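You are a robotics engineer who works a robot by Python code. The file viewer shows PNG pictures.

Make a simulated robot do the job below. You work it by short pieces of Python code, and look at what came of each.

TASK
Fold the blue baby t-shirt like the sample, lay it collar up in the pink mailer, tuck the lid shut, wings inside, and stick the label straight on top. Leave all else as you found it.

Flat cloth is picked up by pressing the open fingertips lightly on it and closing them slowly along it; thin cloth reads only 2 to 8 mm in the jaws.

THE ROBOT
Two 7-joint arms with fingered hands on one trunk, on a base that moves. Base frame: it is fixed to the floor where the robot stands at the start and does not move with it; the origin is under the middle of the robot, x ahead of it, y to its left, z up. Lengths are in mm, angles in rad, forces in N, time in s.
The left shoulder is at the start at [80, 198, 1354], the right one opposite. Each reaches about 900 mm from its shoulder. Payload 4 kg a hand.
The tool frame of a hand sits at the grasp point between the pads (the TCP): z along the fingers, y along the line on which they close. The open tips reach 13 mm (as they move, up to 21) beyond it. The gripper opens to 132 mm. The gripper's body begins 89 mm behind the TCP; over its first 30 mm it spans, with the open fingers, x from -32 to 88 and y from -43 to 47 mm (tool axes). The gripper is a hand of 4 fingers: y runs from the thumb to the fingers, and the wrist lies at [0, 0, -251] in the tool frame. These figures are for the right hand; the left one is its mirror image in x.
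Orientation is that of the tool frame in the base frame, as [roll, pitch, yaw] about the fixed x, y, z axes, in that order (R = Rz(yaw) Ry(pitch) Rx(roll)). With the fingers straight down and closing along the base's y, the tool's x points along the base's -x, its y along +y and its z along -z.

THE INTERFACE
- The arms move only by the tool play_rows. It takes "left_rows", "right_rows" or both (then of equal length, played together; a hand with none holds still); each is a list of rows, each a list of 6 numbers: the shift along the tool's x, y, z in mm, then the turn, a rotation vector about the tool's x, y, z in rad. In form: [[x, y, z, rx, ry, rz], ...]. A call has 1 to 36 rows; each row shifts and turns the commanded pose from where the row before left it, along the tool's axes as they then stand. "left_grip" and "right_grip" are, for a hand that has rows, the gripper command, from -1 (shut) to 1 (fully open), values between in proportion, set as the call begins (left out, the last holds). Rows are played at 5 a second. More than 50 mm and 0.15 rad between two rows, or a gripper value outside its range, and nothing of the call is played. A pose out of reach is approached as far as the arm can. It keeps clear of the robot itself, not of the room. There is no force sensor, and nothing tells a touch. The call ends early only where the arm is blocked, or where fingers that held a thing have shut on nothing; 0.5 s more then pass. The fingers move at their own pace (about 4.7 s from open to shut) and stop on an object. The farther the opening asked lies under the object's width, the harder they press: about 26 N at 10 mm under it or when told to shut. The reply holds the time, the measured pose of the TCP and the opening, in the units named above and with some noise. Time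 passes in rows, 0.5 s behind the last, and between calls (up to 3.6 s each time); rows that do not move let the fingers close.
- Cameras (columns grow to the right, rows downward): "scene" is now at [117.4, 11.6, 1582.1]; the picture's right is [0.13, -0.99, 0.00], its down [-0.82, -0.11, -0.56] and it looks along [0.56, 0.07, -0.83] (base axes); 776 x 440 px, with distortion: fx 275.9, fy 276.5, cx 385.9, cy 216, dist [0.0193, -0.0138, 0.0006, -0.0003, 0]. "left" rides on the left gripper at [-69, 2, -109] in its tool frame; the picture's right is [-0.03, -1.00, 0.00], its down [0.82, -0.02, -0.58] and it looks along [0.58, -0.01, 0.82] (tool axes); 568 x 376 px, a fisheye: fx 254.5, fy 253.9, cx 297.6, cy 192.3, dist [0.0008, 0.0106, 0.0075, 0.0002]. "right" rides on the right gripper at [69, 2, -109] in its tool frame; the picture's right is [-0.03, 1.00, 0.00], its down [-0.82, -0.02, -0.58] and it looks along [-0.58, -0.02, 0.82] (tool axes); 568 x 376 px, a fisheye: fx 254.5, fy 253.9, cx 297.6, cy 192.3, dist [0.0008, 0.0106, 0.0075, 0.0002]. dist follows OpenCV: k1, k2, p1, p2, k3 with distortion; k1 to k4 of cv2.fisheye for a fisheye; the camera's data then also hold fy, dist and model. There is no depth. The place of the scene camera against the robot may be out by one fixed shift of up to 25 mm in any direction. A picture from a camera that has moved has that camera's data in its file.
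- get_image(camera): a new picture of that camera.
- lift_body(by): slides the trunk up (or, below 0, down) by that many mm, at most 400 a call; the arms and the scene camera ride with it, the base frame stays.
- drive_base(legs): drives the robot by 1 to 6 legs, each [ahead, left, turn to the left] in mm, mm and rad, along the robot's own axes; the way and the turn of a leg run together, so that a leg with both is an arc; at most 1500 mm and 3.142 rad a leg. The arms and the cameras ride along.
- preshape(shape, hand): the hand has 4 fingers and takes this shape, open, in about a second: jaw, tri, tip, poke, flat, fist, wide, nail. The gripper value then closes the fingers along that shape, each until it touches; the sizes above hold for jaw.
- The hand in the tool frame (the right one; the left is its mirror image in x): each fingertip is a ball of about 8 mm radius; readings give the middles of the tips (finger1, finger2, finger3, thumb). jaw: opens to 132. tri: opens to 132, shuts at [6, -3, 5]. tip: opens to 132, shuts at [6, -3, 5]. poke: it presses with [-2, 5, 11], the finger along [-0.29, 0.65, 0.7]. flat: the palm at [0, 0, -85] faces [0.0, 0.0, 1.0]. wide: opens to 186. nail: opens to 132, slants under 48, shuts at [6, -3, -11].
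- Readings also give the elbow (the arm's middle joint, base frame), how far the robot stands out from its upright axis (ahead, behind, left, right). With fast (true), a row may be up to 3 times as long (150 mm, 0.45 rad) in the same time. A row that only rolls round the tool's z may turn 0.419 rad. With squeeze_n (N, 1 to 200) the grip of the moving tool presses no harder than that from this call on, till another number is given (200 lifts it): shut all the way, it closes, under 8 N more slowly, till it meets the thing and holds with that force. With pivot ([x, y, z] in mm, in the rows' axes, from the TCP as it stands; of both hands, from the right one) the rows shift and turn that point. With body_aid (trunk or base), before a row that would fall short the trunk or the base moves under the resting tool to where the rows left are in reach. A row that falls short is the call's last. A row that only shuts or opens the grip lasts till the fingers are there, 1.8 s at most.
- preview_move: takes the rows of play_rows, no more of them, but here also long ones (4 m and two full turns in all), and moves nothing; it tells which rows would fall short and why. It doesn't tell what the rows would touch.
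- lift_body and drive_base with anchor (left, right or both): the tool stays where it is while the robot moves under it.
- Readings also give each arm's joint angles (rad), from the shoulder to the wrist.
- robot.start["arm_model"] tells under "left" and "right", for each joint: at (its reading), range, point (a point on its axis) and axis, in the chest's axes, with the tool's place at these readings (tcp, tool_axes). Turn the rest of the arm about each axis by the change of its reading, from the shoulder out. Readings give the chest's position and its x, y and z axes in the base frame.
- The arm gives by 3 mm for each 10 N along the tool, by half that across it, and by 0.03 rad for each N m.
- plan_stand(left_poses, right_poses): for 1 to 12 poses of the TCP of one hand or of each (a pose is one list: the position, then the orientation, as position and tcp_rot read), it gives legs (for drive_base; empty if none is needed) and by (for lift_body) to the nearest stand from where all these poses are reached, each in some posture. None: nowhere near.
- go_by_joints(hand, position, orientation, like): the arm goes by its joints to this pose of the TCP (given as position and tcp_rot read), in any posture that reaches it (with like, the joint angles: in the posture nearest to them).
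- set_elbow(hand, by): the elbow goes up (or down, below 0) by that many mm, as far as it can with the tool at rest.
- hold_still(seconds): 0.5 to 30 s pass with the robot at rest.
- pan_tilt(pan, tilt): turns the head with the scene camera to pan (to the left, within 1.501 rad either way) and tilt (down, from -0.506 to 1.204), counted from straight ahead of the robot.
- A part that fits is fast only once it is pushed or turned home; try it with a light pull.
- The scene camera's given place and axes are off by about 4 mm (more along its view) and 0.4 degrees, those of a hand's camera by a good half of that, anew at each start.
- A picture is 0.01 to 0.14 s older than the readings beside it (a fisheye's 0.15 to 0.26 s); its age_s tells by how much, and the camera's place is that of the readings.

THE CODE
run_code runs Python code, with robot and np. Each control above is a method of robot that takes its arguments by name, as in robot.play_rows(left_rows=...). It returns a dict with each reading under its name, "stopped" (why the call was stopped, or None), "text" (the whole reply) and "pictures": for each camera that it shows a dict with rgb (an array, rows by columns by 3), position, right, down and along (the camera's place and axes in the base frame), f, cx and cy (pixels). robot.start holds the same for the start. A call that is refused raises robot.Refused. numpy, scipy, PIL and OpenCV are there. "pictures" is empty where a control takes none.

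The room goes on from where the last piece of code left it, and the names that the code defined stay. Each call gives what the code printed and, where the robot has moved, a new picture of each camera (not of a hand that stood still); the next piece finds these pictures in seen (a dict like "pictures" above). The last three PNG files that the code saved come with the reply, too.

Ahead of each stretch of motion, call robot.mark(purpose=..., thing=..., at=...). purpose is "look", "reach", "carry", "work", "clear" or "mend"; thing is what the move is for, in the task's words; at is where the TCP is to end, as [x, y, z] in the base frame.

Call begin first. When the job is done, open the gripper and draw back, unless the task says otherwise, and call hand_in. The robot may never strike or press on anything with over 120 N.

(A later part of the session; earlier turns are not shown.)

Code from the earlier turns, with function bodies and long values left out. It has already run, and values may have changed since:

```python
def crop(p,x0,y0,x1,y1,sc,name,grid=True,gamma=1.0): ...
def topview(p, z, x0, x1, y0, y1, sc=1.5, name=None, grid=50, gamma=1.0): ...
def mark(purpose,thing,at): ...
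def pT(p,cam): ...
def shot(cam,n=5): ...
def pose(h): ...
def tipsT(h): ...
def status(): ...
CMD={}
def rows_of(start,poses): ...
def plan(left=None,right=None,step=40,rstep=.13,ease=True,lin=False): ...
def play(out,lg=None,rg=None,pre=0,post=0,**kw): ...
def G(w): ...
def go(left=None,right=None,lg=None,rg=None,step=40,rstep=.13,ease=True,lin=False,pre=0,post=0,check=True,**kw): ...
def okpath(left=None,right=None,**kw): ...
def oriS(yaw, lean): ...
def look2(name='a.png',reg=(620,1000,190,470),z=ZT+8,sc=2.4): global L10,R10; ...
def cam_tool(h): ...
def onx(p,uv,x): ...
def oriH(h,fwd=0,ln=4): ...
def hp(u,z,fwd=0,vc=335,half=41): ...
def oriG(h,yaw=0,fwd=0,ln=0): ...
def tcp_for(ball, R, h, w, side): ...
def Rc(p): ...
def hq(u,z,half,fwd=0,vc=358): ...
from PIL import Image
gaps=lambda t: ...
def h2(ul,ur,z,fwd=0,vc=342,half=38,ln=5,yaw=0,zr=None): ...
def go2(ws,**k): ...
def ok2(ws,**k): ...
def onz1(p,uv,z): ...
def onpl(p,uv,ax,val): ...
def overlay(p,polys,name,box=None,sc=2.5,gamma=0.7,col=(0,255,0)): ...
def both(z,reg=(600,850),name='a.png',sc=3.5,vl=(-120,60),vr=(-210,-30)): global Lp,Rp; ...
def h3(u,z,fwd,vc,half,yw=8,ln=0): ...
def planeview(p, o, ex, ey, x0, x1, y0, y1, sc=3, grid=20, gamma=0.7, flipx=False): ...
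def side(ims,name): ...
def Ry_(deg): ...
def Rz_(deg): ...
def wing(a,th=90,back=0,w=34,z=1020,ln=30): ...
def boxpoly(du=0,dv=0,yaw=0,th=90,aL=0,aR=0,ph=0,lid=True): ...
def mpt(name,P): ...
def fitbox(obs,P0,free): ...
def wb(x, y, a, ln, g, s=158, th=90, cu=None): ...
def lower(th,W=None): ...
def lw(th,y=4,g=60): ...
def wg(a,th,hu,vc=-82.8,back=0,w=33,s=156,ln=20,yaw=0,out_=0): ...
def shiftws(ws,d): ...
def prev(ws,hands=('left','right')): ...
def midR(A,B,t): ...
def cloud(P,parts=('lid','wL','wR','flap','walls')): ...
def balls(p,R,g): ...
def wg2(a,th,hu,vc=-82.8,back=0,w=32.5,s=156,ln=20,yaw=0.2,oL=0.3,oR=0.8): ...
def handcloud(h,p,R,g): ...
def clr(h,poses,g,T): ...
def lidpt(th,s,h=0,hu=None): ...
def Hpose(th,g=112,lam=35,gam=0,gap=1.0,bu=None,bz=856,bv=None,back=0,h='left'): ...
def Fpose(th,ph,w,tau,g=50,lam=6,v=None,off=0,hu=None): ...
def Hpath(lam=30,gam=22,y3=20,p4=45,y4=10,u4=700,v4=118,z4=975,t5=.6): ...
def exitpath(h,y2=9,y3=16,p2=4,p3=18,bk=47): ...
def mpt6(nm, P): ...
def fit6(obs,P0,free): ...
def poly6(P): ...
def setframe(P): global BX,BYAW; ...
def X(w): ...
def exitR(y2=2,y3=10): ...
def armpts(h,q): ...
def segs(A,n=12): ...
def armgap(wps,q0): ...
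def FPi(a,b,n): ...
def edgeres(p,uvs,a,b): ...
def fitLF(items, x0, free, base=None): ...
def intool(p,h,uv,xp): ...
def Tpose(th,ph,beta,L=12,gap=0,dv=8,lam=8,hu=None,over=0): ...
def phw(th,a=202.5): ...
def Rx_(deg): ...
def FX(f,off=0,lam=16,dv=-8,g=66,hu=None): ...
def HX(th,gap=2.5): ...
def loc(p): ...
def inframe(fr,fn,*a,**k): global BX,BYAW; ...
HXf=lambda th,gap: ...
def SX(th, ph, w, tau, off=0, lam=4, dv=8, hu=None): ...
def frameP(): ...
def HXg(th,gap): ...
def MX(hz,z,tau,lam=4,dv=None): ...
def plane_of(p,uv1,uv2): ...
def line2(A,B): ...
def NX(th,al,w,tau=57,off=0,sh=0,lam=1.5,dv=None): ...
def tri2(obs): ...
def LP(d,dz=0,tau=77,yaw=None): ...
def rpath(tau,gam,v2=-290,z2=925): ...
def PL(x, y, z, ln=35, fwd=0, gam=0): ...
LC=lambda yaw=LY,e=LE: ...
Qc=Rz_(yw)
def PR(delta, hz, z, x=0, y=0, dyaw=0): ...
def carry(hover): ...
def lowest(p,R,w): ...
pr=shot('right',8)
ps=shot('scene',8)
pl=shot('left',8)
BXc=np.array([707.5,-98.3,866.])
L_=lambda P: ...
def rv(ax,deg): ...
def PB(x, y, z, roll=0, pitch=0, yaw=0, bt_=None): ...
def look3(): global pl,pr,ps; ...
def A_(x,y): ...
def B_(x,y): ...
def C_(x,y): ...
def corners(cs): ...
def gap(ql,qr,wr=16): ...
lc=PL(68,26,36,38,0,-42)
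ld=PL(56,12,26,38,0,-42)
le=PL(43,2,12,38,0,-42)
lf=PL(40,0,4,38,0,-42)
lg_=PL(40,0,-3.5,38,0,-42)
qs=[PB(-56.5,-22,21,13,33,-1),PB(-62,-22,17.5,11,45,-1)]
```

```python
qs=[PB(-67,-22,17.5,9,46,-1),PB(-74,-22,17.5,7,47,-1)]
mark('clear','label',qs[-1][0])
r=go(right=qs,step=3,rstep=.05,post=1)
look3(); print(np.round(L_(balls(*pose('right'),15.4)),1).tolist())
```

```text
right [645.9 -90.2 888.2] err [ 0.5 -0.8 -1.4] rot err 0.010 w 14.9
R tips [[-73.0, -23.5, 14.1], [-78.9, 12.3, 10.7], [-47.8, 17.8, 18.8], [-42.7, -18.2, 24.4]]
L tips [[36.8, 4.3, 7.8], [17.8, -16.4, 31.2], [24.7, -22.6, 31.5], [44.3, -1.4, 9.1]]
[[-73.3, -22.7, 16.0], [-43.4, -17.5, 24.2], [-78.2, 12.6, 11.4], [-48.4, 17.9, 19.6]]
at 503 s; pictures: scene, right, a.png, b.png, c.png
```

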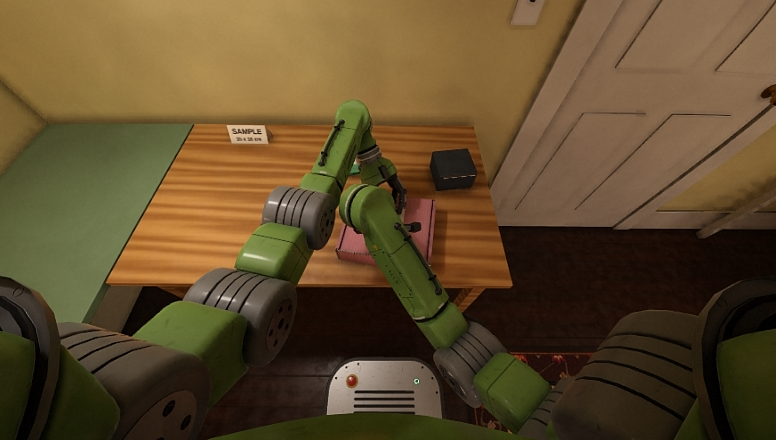

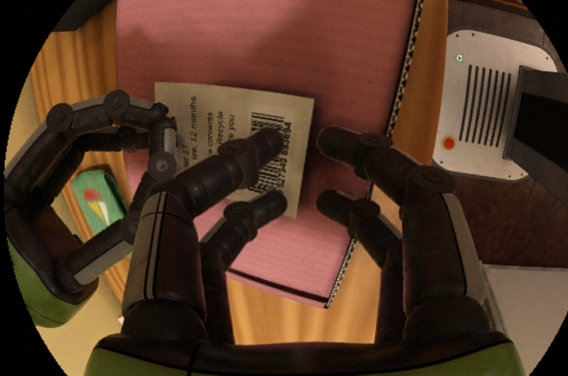

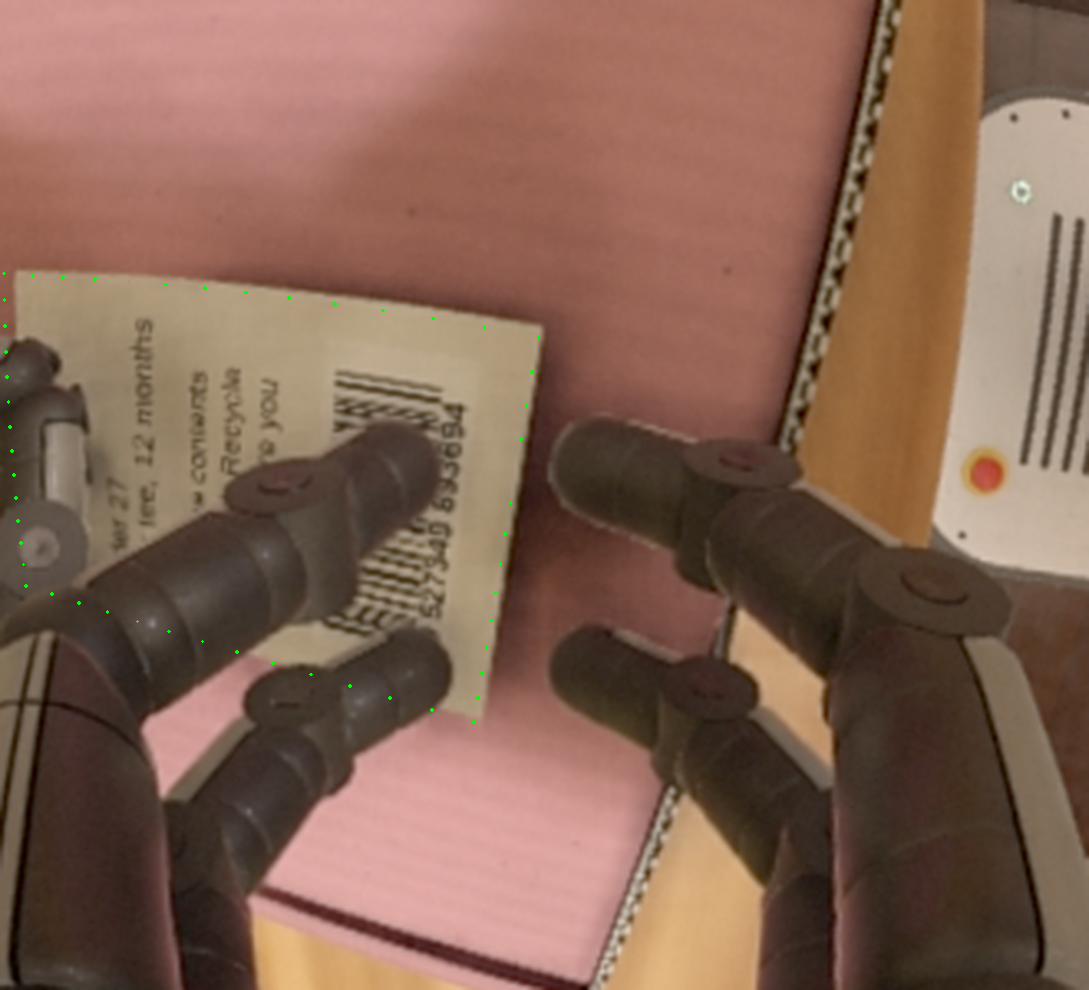

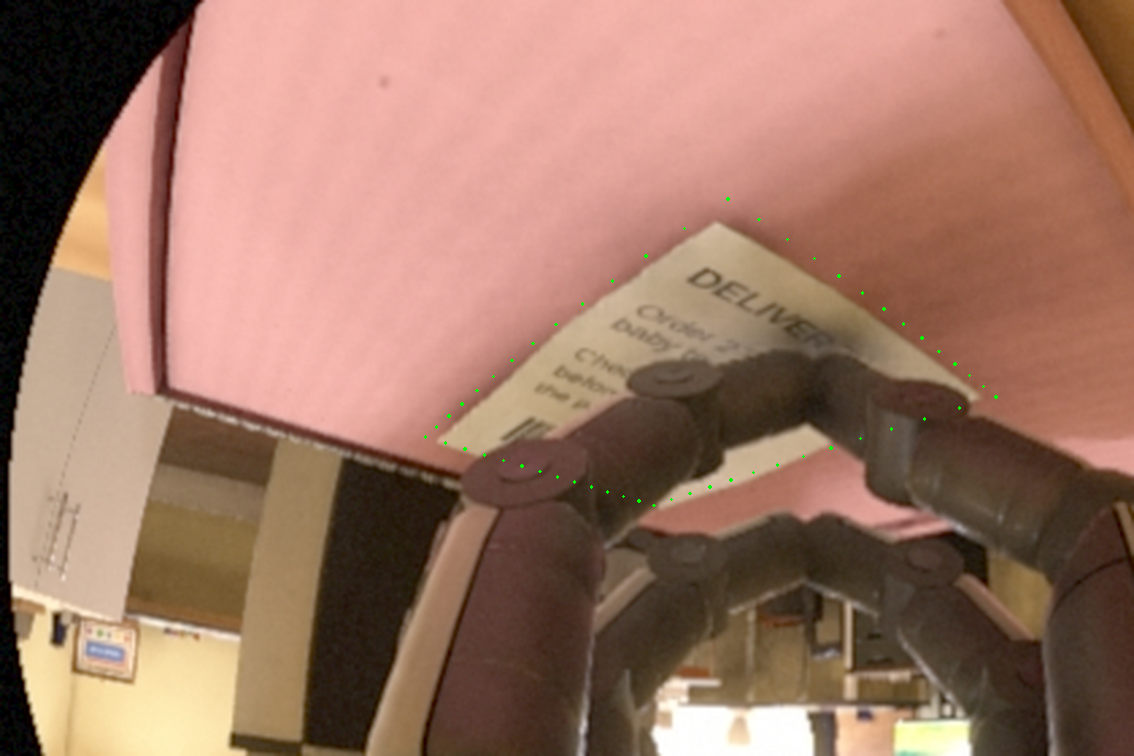

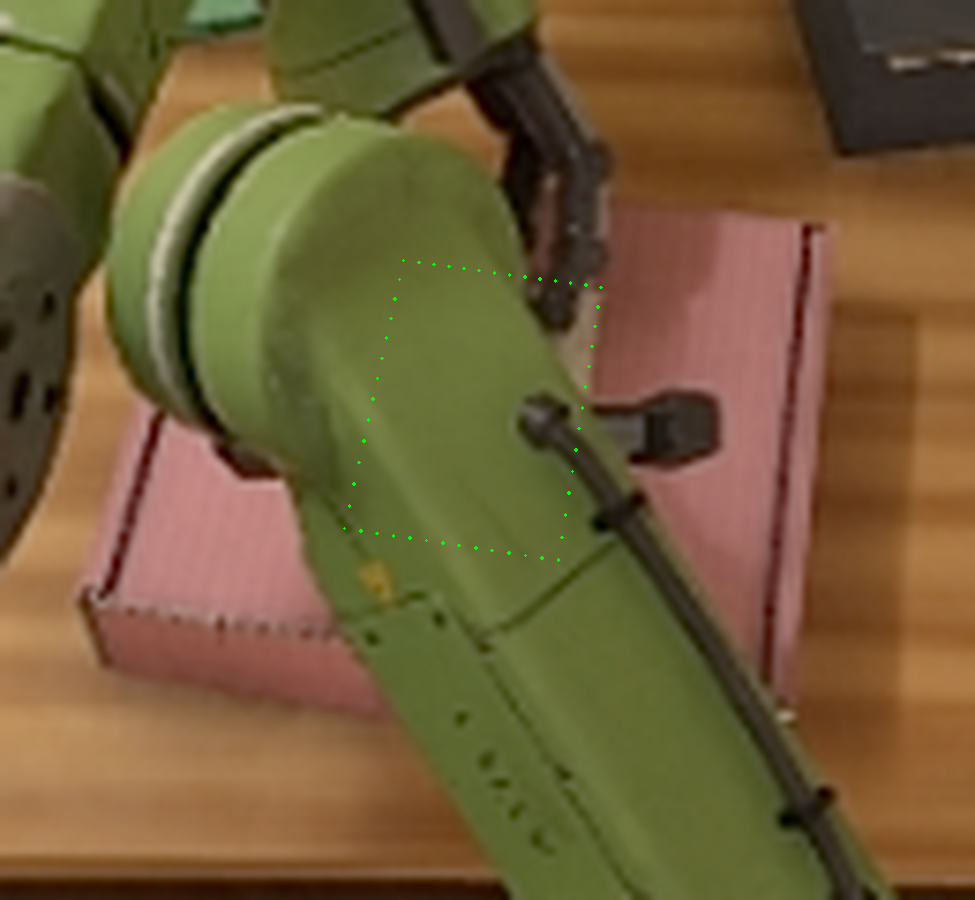

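```python
Rv=Qc@np.array([[0,-1,0],[-1,0,0],[0,0,-1.]]).T
print(np.linalg.det(Rv))
def PV(x,y,z): return (BXc+Qc@np.array([x,y,z+8+4.6+1.0]),Rv)
Lq=[PL(43,6,22,38,0,-42),PL(52,70,75,36,0,-32),PL(25,200,140,28,0,-10)]
Rq=[PB(-74,-22,24,6,48,-1),PB(-66,-24,26,3,54,-1),PV(-34,-11,12)]
out=plan(Lq,Rq,25,.1,True,False)
print([gap(a,b) for a,b in zip(out['left'],out['right'])])
print(okpath(left=Lq,right=Rq,step=25,rstep=.1))
print(Lq[-1][0])
```

```text
1.0
[np.float64(12.6), np.float64(15.1), np.float64(18.8), np.float64(28.2), np.float64(36.9), np.float64(46.1), np.float64(59.6), np.float64(71.9), np.float64(88.5), np.float64(107.1), np.float64(128.8), np.float64(140.5)]
(True, 'every row is in reach\nleft fingertips at the last pose, as now bent (base frame): [[767.0, 18.0, 1014.0], [753.0, -10.0, 1032.0], [761.0, -14.0, 1032.0], [775.0, 15.0, 1015.0]]\nright fingertips at the last pose, as now bent (base frame): [[638.0, -186.0, 884.0], [648.0, -151.0, 886.0], [679.0, -159.0, 885.0], [669.0, -195.0, 886.0]]')
[ 760.3   82.  1026.5]
at 503 s; pictures: scene
```

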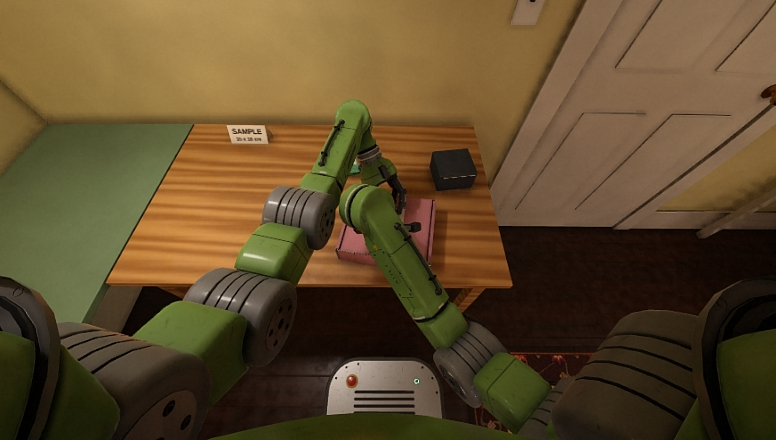

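```python
mark('clear','label',Lq[-1][0])
r=go(left=Lq,right=Rq,step=22,rstep=.1,lg=G(90))
mark('work','label',PV(-34,-11,-4)[0])
r=go(right=[PV(-34,-11,3),PV(-34,-11,-4)],step=4,post=2)
look3(); print(np.round(L_(balls(*pose('right'),15.4)),1).tolist())
```

```text
left [ 761.3   82.  1026.2] err [ 1.   0.  -0.3] rot err 0.003 w 89.1
right [ 673.  -103.7  890.8] err [ 0.9 -0.2 -0.8] rot err 0.009 w 14.9
right [ 672.8 -103.9  877.2] err [ 0.7 -0.3  1.6] rot err 0.012 w 16.7
R tips [[-49.3, -28.8, 6.3], [-49.8, 6.8, 6.0], [-18.4, 7.5, 6.9], [-17.1, -29.1, 6.2]]
L tips [[-26.7, 209.3, 146.8], [-32.2, 178.2, 165.3], [72.8, 159.1, 164.3], [77.4, 190.3, 147.0]]
[[-49.0, -29.1, 6.4], [-17.6, -29.2, 6.7], [-48.9, 6.9, 6.5], [-17.5, 6.8, 6.8]]
at 509 s; pictures: scene, right, left, a.png, b.png, c.png
```

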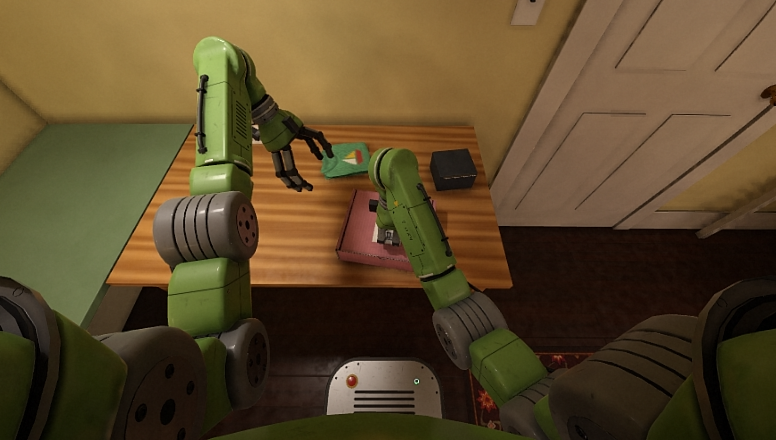

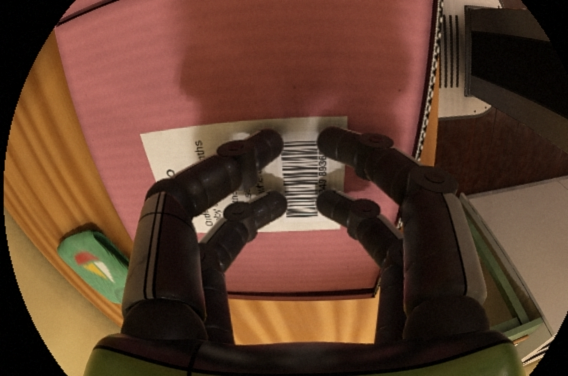

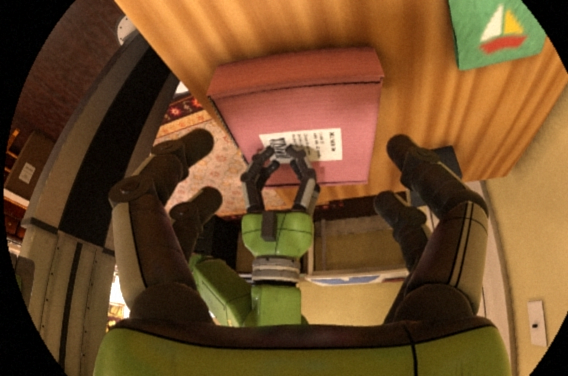

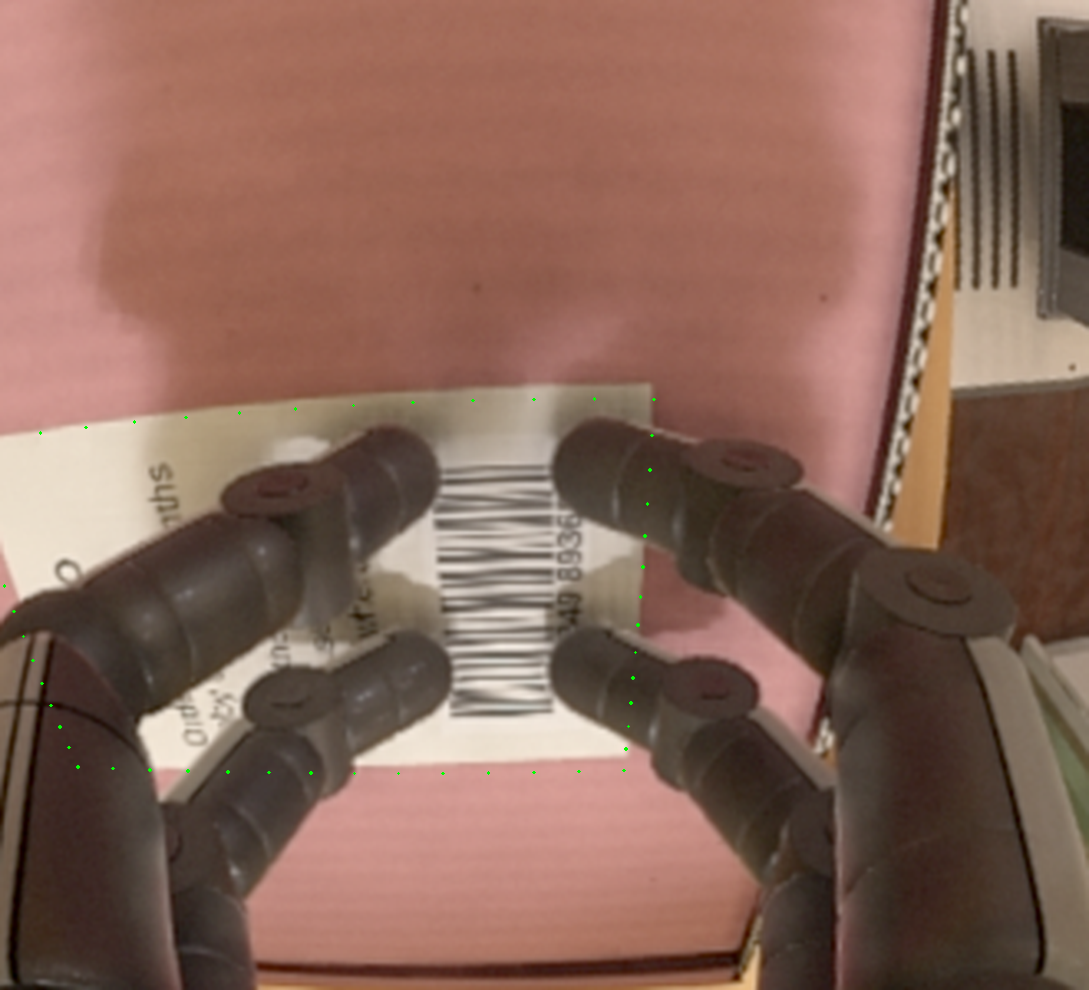

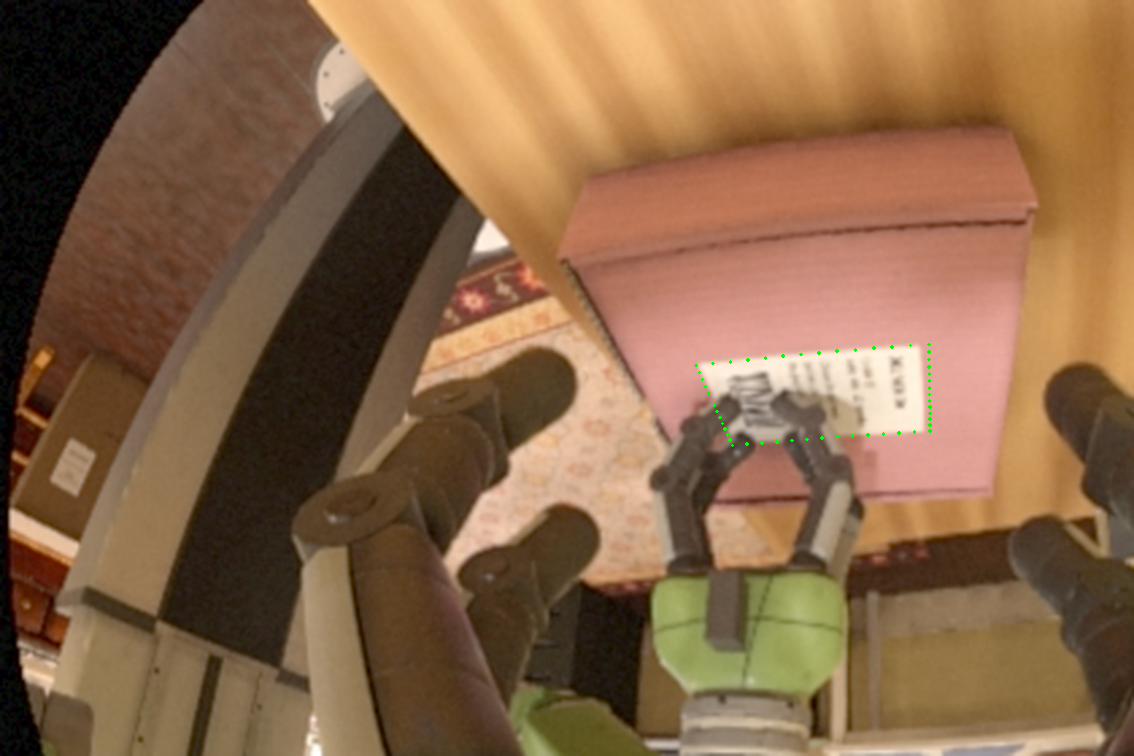

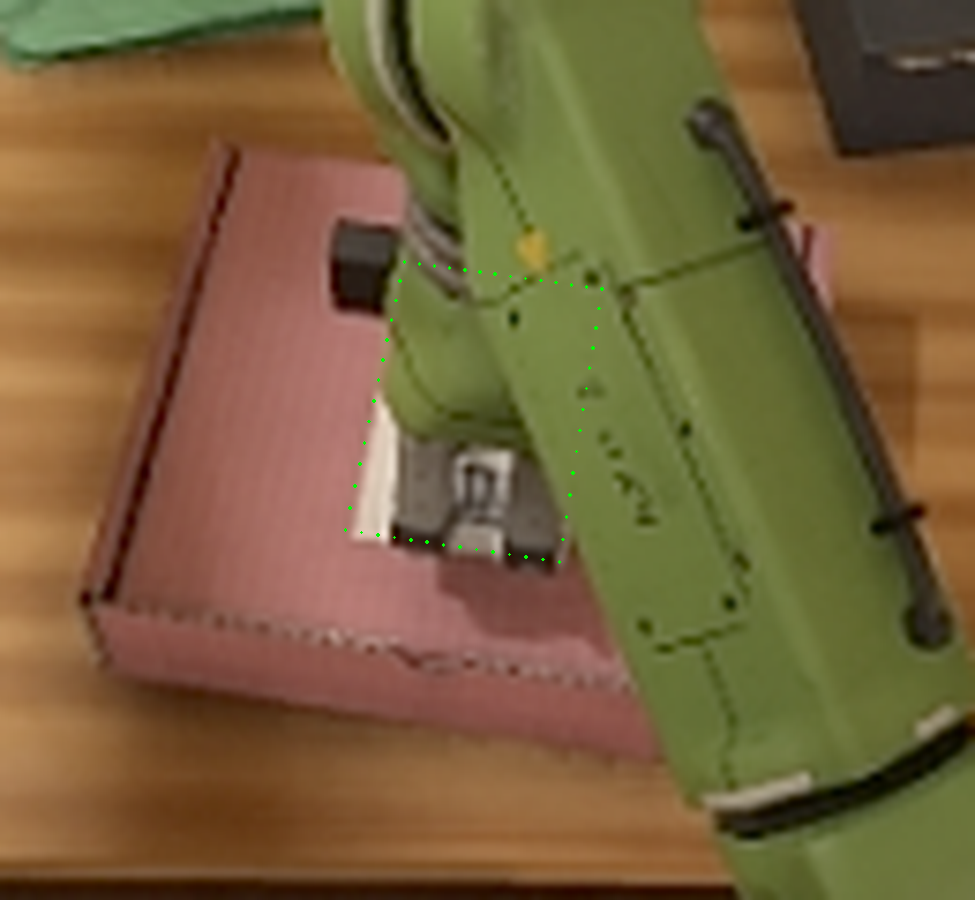

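```python
def pat(a,b,zp):
    (x0,y0),(x1,y1)=a,b
    m=lambda t,z:PV(x0+(x1-x0)*t,y0+(y1-y0)*t,z)
    return [m(0,2),m(.1,8),m(.5,10),m(.9,8),m(1,4),m(1,-1),m(1,zp+1),m(1,zp),m(1,zp),m(1,zp)]
pts=[(-34,-11),(-35,10),(-18,-1),(14,-1),(31,10),(31,-13)]
zs=[-6.5,-6,-5.5,-5,-5]
seq=[PV(-34,-11,-6),PV(-34,-11,-6.5),PV(-34,-11,-6.5)]
for a,b,z in zip(pts[:-1],pts[1:],zs): seq+=pat(a,b,z)
print(len(seq))
t=robot.preview_move(right_rows=rows_of(CMD['right'],seq[::2]))['text']; print(t[:200])
if 'every row is in reach' in t:
    mark('work','label',seq[-1][0])
    r=play({'right':seq[:23]}); print(np.round(L_(tipsT('right')),1).tolist())
    r=play({'right':seq[23:]})
    look3()
```

```text
53
every row is in reach
right fingertips at the last pose, as now bent (base frame): [[700.0, -205.0, 869.0], [710.0, -170.0, 869.0], [740.0, -179.0, 869.0], [731.0, -214.0, 869.0]]
right [690.7 -96.9 877.4] err [ 1.1 -0.5  3.8] rot err 0.009 w 16.2
[[-32.8, -19.0, 6.5], [-33.3, 16.6, 6.2], [-1.9, 17.3, 7.1], [-2.1, -19.1, 7.1]]
right [ 737.6 -116.9  878.8] err [ 1.7 -0.7  4.2] rot err 0.013 w 15.4
R tips [[16.8, -31.1, 7.9], [16.2, 4.5, 7.5], [47.6, 5.3, 8.5], [47.5, -31.1, 8.6]]
L tips [[-27.3, 209.4, 146.9], [-32.8, 178.2, 165.4], [72.1, 159.1, 164.4], [76.8, 190.3, 147.1]]
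at 520 s; pictures: scene, right, a.png, b.png, c.png
```

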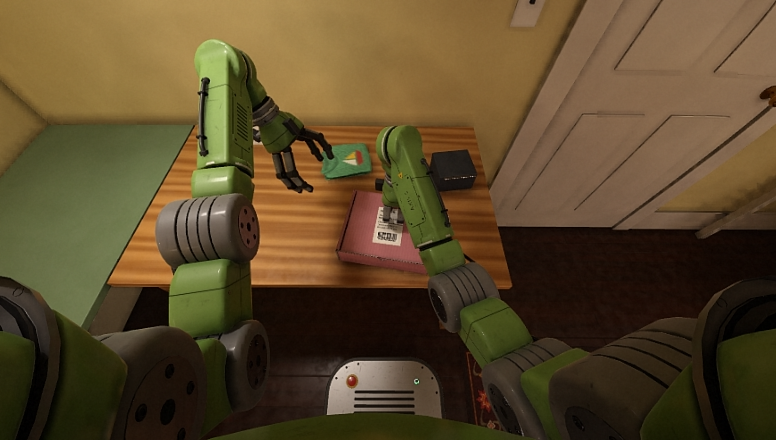

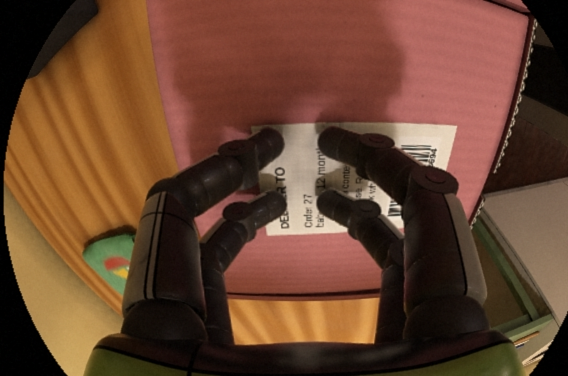

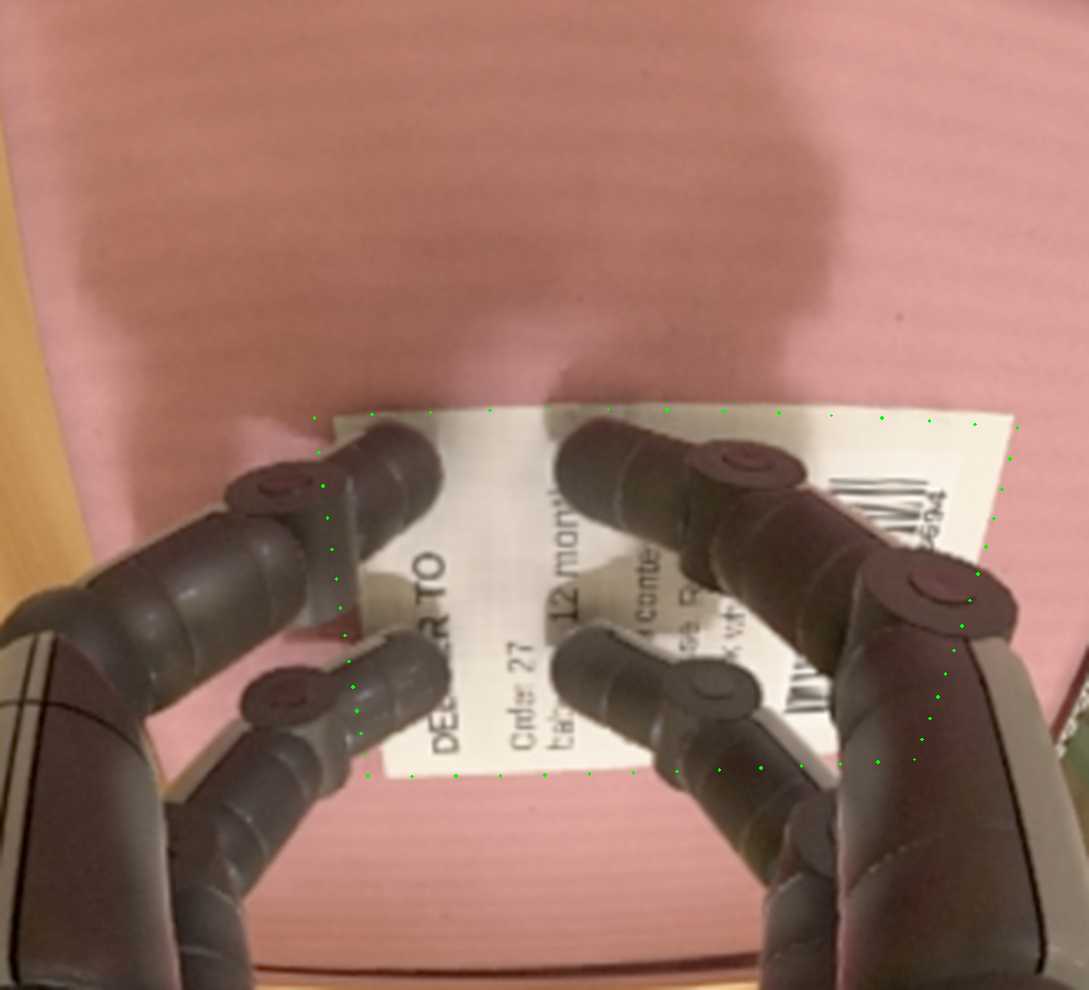

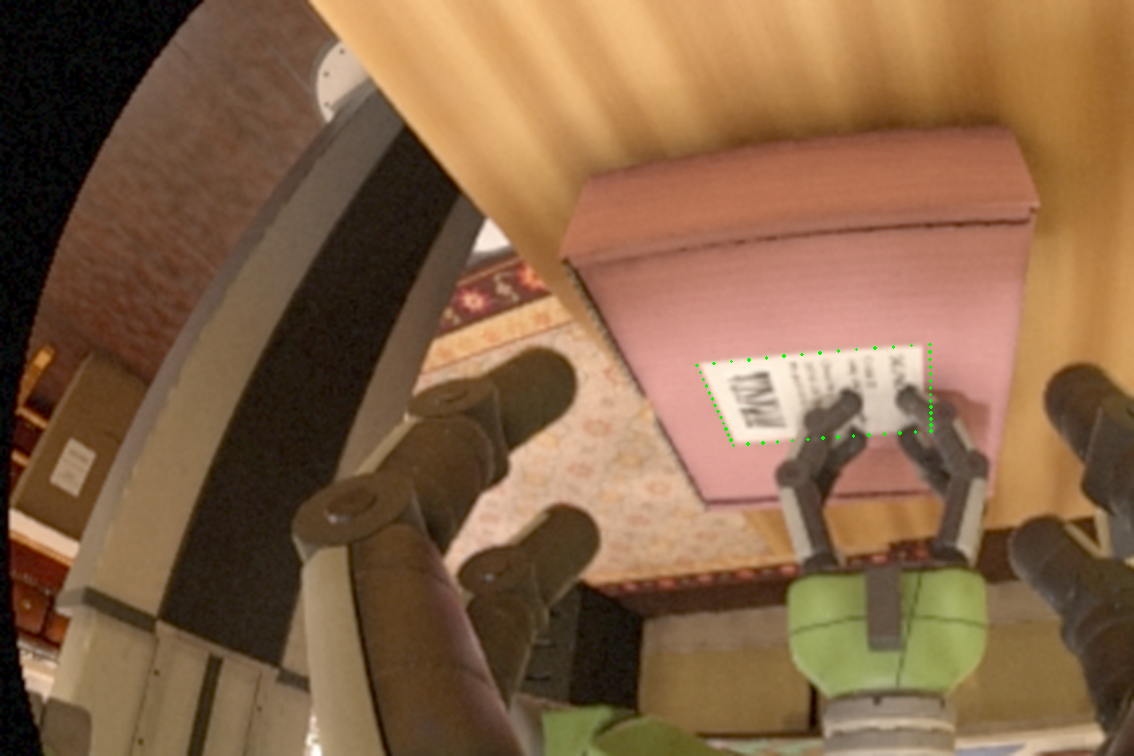

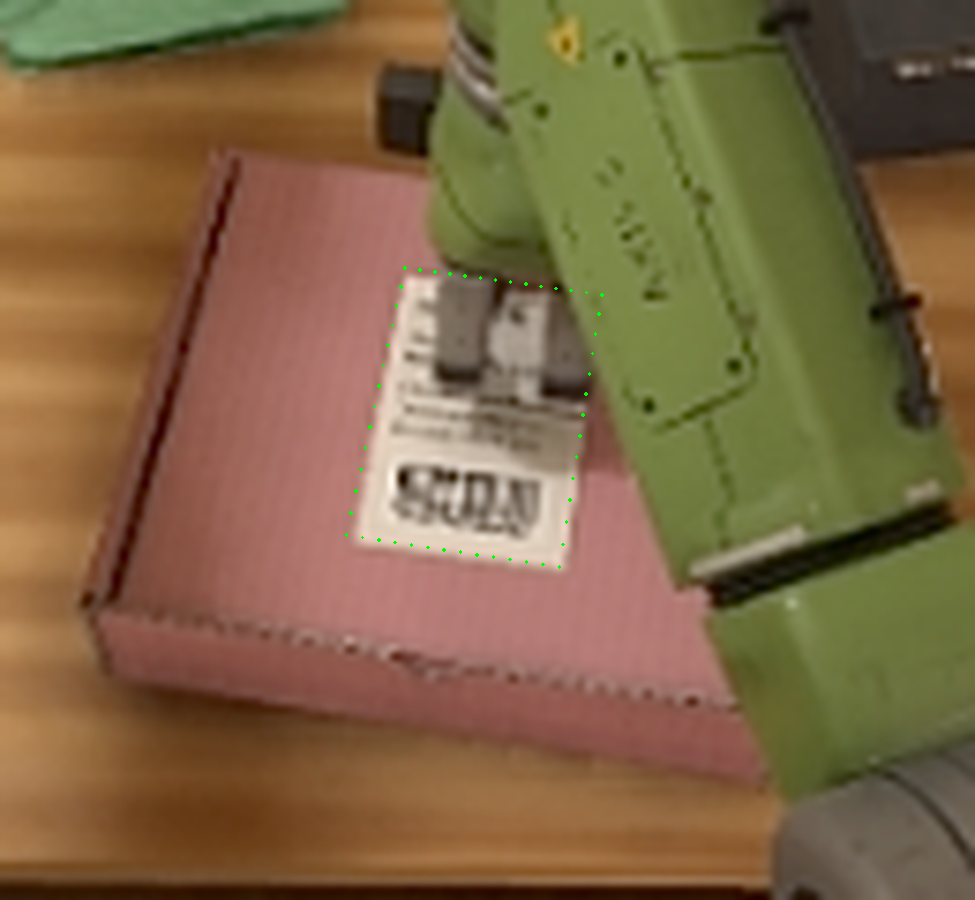

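```python
Rq=[PV(31,-13,14),PV(15,-60,75),PV(-30,-175,135)]
print(okpath(right=Rq,step=25)[0],Rq[-1][0])
mark('clear','pink mailer',Rq[-1][0])
r=go(right=[PV(31,-13,12)],step=8)
r=go(right=Rq[1:],step=22,rg=G(90),post=2)
pr=shot('right',8); ps=shot('scene',8); pl=shot('left',8)
topview(pr,866,580,850,-250,50,sc=3.4,name='a.png',gamma=.7)
topview(pl,866,580,850,-250,50,sc=3.4,name='b.png',gamma=.8)
topview(ps,866,580,850,-250,50,sc=3.4,name='c.png',gamma=.7)
status()
```

```text
False [ 649.3 -266.1 1014.6]
right [ 736.4 -116.3  890.6] err [ 0.4 -0.1 -1. ] rot err 0.004 w 16.5
Traceback (most recent call last):
  File "code248", line 5, in <module>
    r=go(right=Rq[1:],step=22,rg=G(90),post=2)
  File "code16", line 48, in go
    if 'every row is in reach' not in t: raise RuntimeError('NOT PLAYED: '+t[:900])
                                         ^^^^^^^^^^^^^^^^^^^^^^^^^^^^^^^^^^^^^^^^^^
RuntimeError: NOT PLAYED: right hand would fall short: row 8, 9, 10, 11 (row 8: joint 3, 6 at its end (1 is at the shoulder); short by 20.0 mm and 0.0 rad; the last pose is in reach with the trunk moved by 50.0 mm; with body_aid the robot looks for a place from which the rows are in reach)
right fingertips at the last pose, as now bent (base frame): [[598.0, -345.0, 1008.0], [607.0, -310.0, 1008.0], [638.0, -319.0, 1009.0], [628.0, -354.0, 1009.0]]
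at 521 s; pictures: scene, right
```

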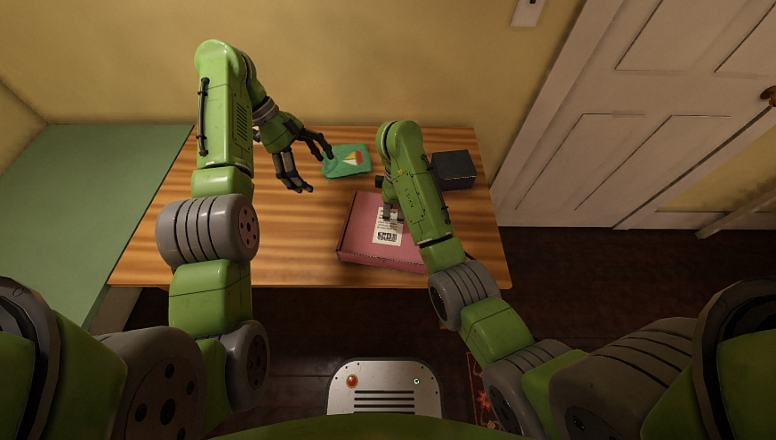

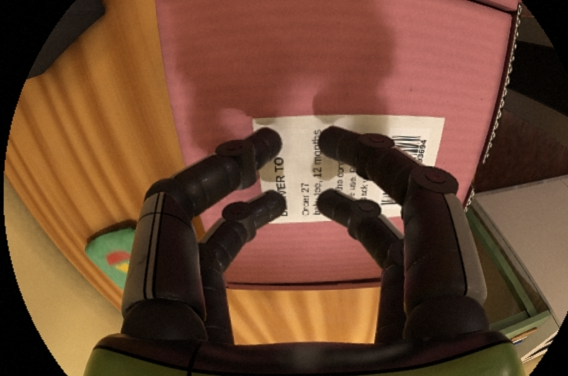

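```python
def PW(x,y,z,lean=0,yaw=0):
    p,R=PV(x,y,z); return (p,rv([0,0,1],yaw)@rv(Qc[:,1],-lean)@R)
cands={}
for lean,yaw,x,y,z in [(20,0,-10,-175,130),(30,0,-10,-175,130),(25,20,-10,-175,130),(25,0,10,-170,110)]:
    Rq=[PW(25,-55,70,lean*.4,yaw*.4),PW(x,y,z,lean,yaw)]
    ok,t=okpath(right=Rq,step=22); print(lean,yaw,ok,'' if ok else t[:160]); cands[(lean,yaw,x)]=(ok,Rq)
```

```text
20 0 True 
30 0 True 
25 20 True 
25 0 True
at 521 s; pictures: scene
```

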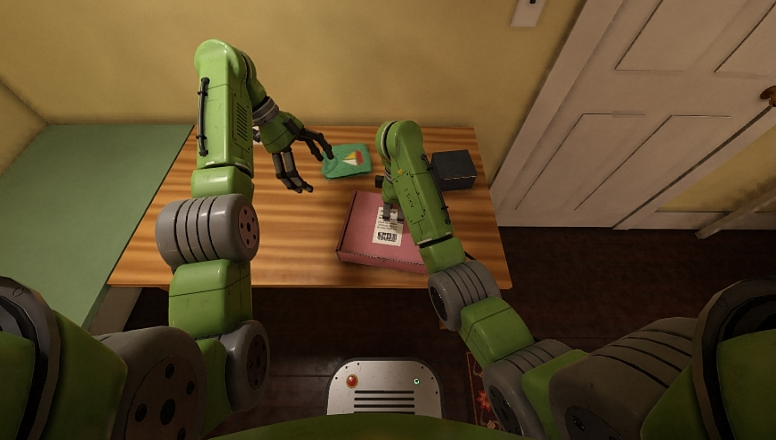

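```python
Rq=cands[(30,0,-10)][1]
mark('clear','pink mailer',Rq[-1][0])
r=go(right=Rq,step=22,rg=G(90),post=2)
pr=shot('right',8); ps=shot('scene',8); pl=shot('left',8)
topview(pr,866,580,850,-250,50,sc=3.4,name='a.png',gamma=.7)
topview(pl,866,580,850,-250,50,sc=3.4,name='b.png',gamma=.8)
topview(ps,866,580,850,-250,50,sc=3.4,name='c.png',gamma=.7)
status()
```

```text
right [ 668.4 -270.  1009.4] err [-0.6 -0.7 -0.2] rot err 0.007 w 88.0
left [ 760.6   81.4 1026.5] x [-0.29, -0.83, 0.47] z [-0.16, -0.44, -0.88] w 89.1 jaw q [0.16, 0.28, 1.43, 0.16, 1.8, -2.88, -2.14]
right [ 668.4 -270.  1009.4] x [-0.17, -0.99, -0.0] z [0.5, -0.08, -0.86] w 88.0 jaw q [-0.13, -0.57, 1.05, 1.93, 2.05, 2.44, -0.72]
base [213.1 -85.7] -0.002 chest z 1296.5 t 524.4
at 524 s; pictures: scene, right, a.png, b.png, c.png
```

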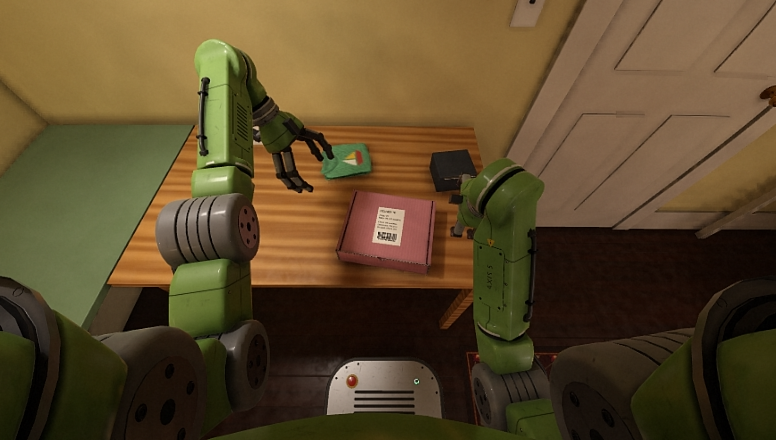

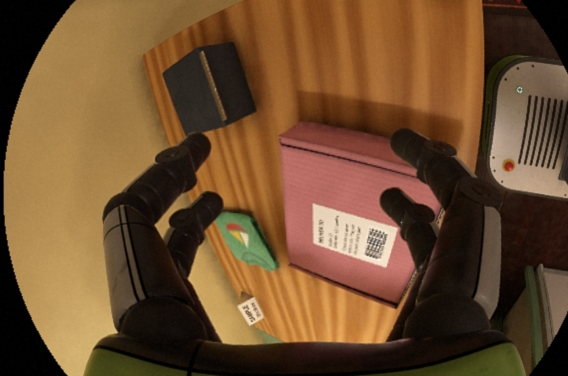

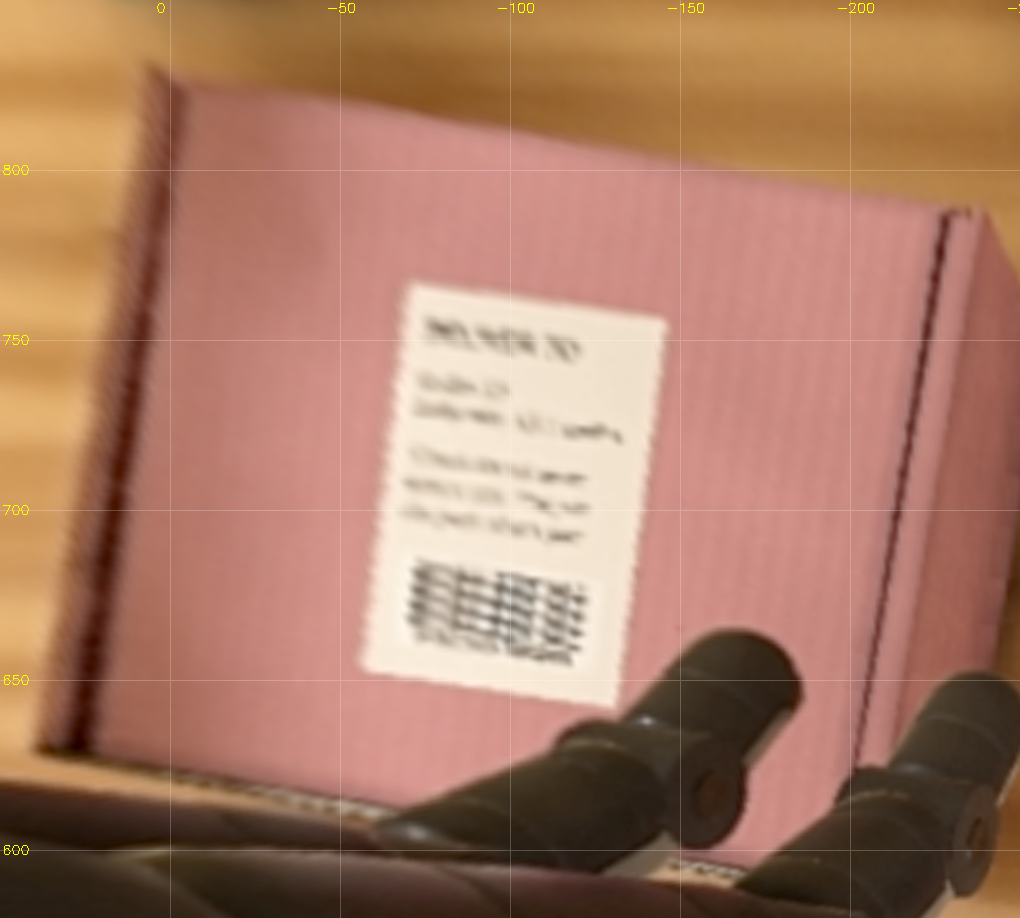

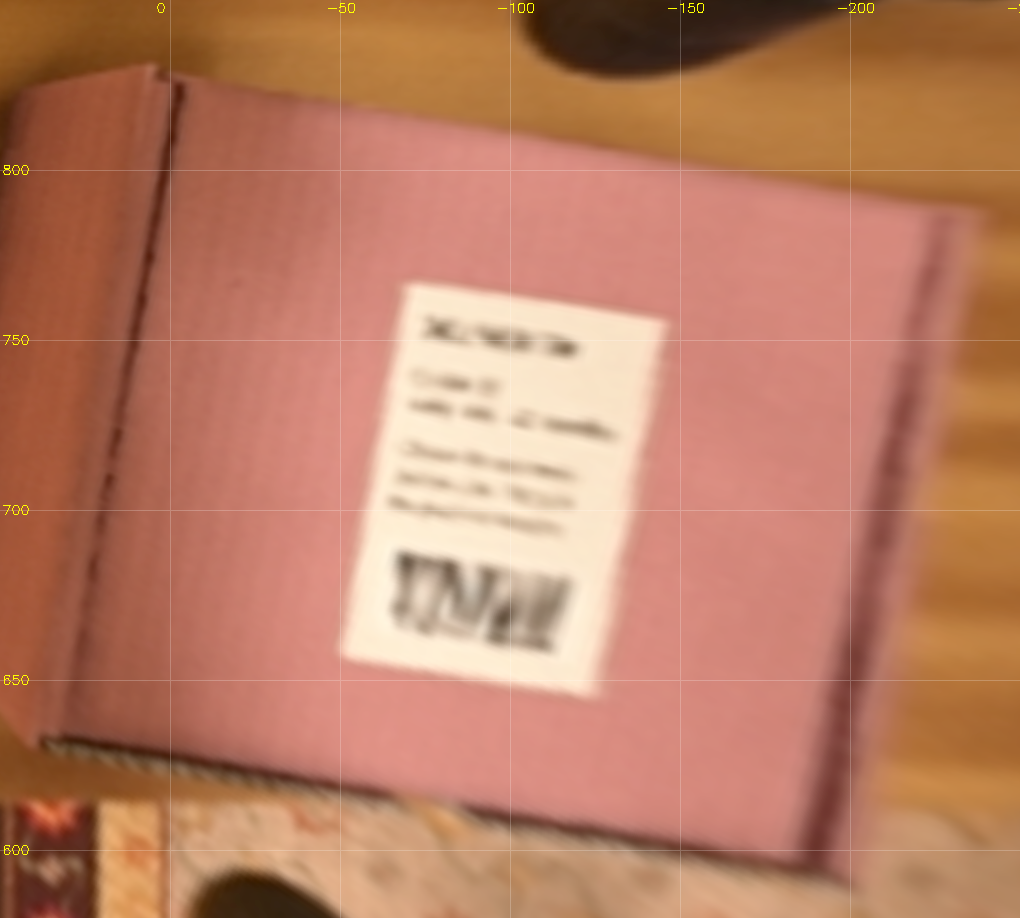

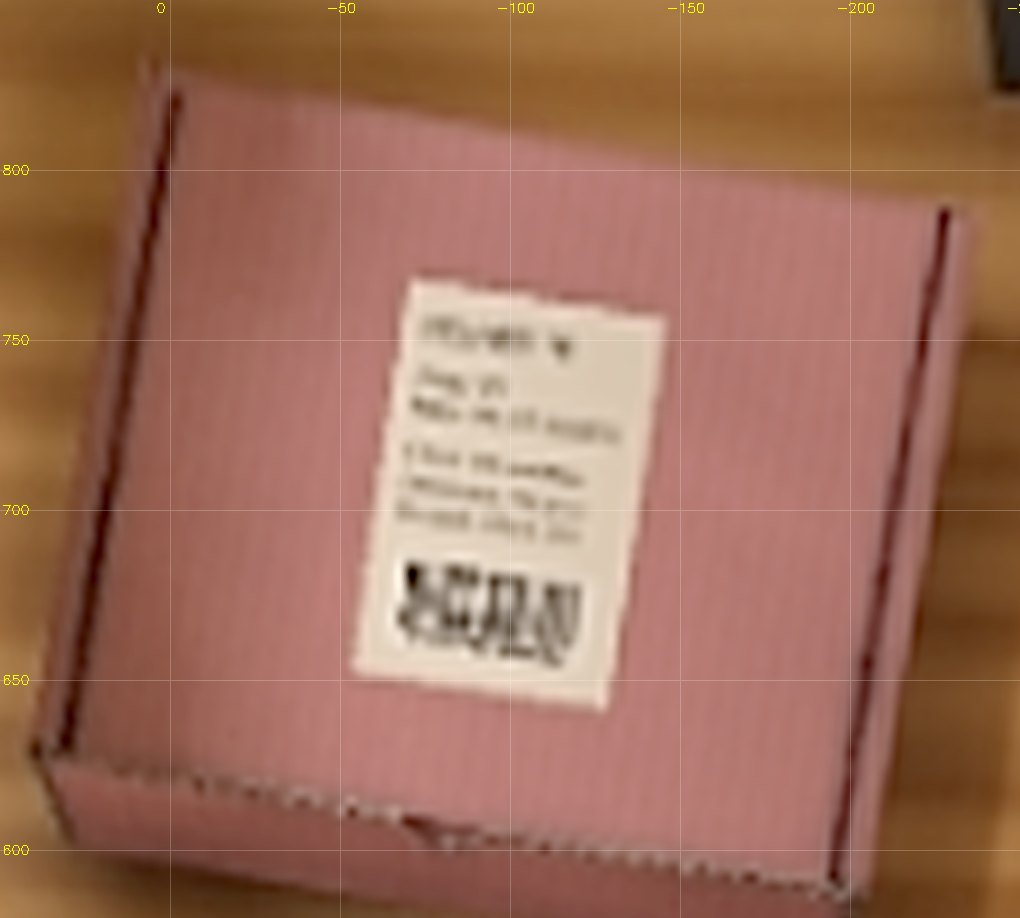

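```python
p0s=pT(robot.start['pictures']['scene'],'scene')
a=topview(p0s,815,520,1200,-450,600,sc=0.95,gamma=.8)
b=topview(ps,815,520,1200,-450,600,sc=0.95,gamma=.8)
Image.fromarray(np.vstack([a,b])).save('a.png')
crop(pr,150,20,470,350,3.2,'b.png',gamma=.7)
crop(pl,190,0,568,230,3,'c.png',gamma=.8)
```

```text
at 524 s; pictures: a.png, b.png, c.png
```

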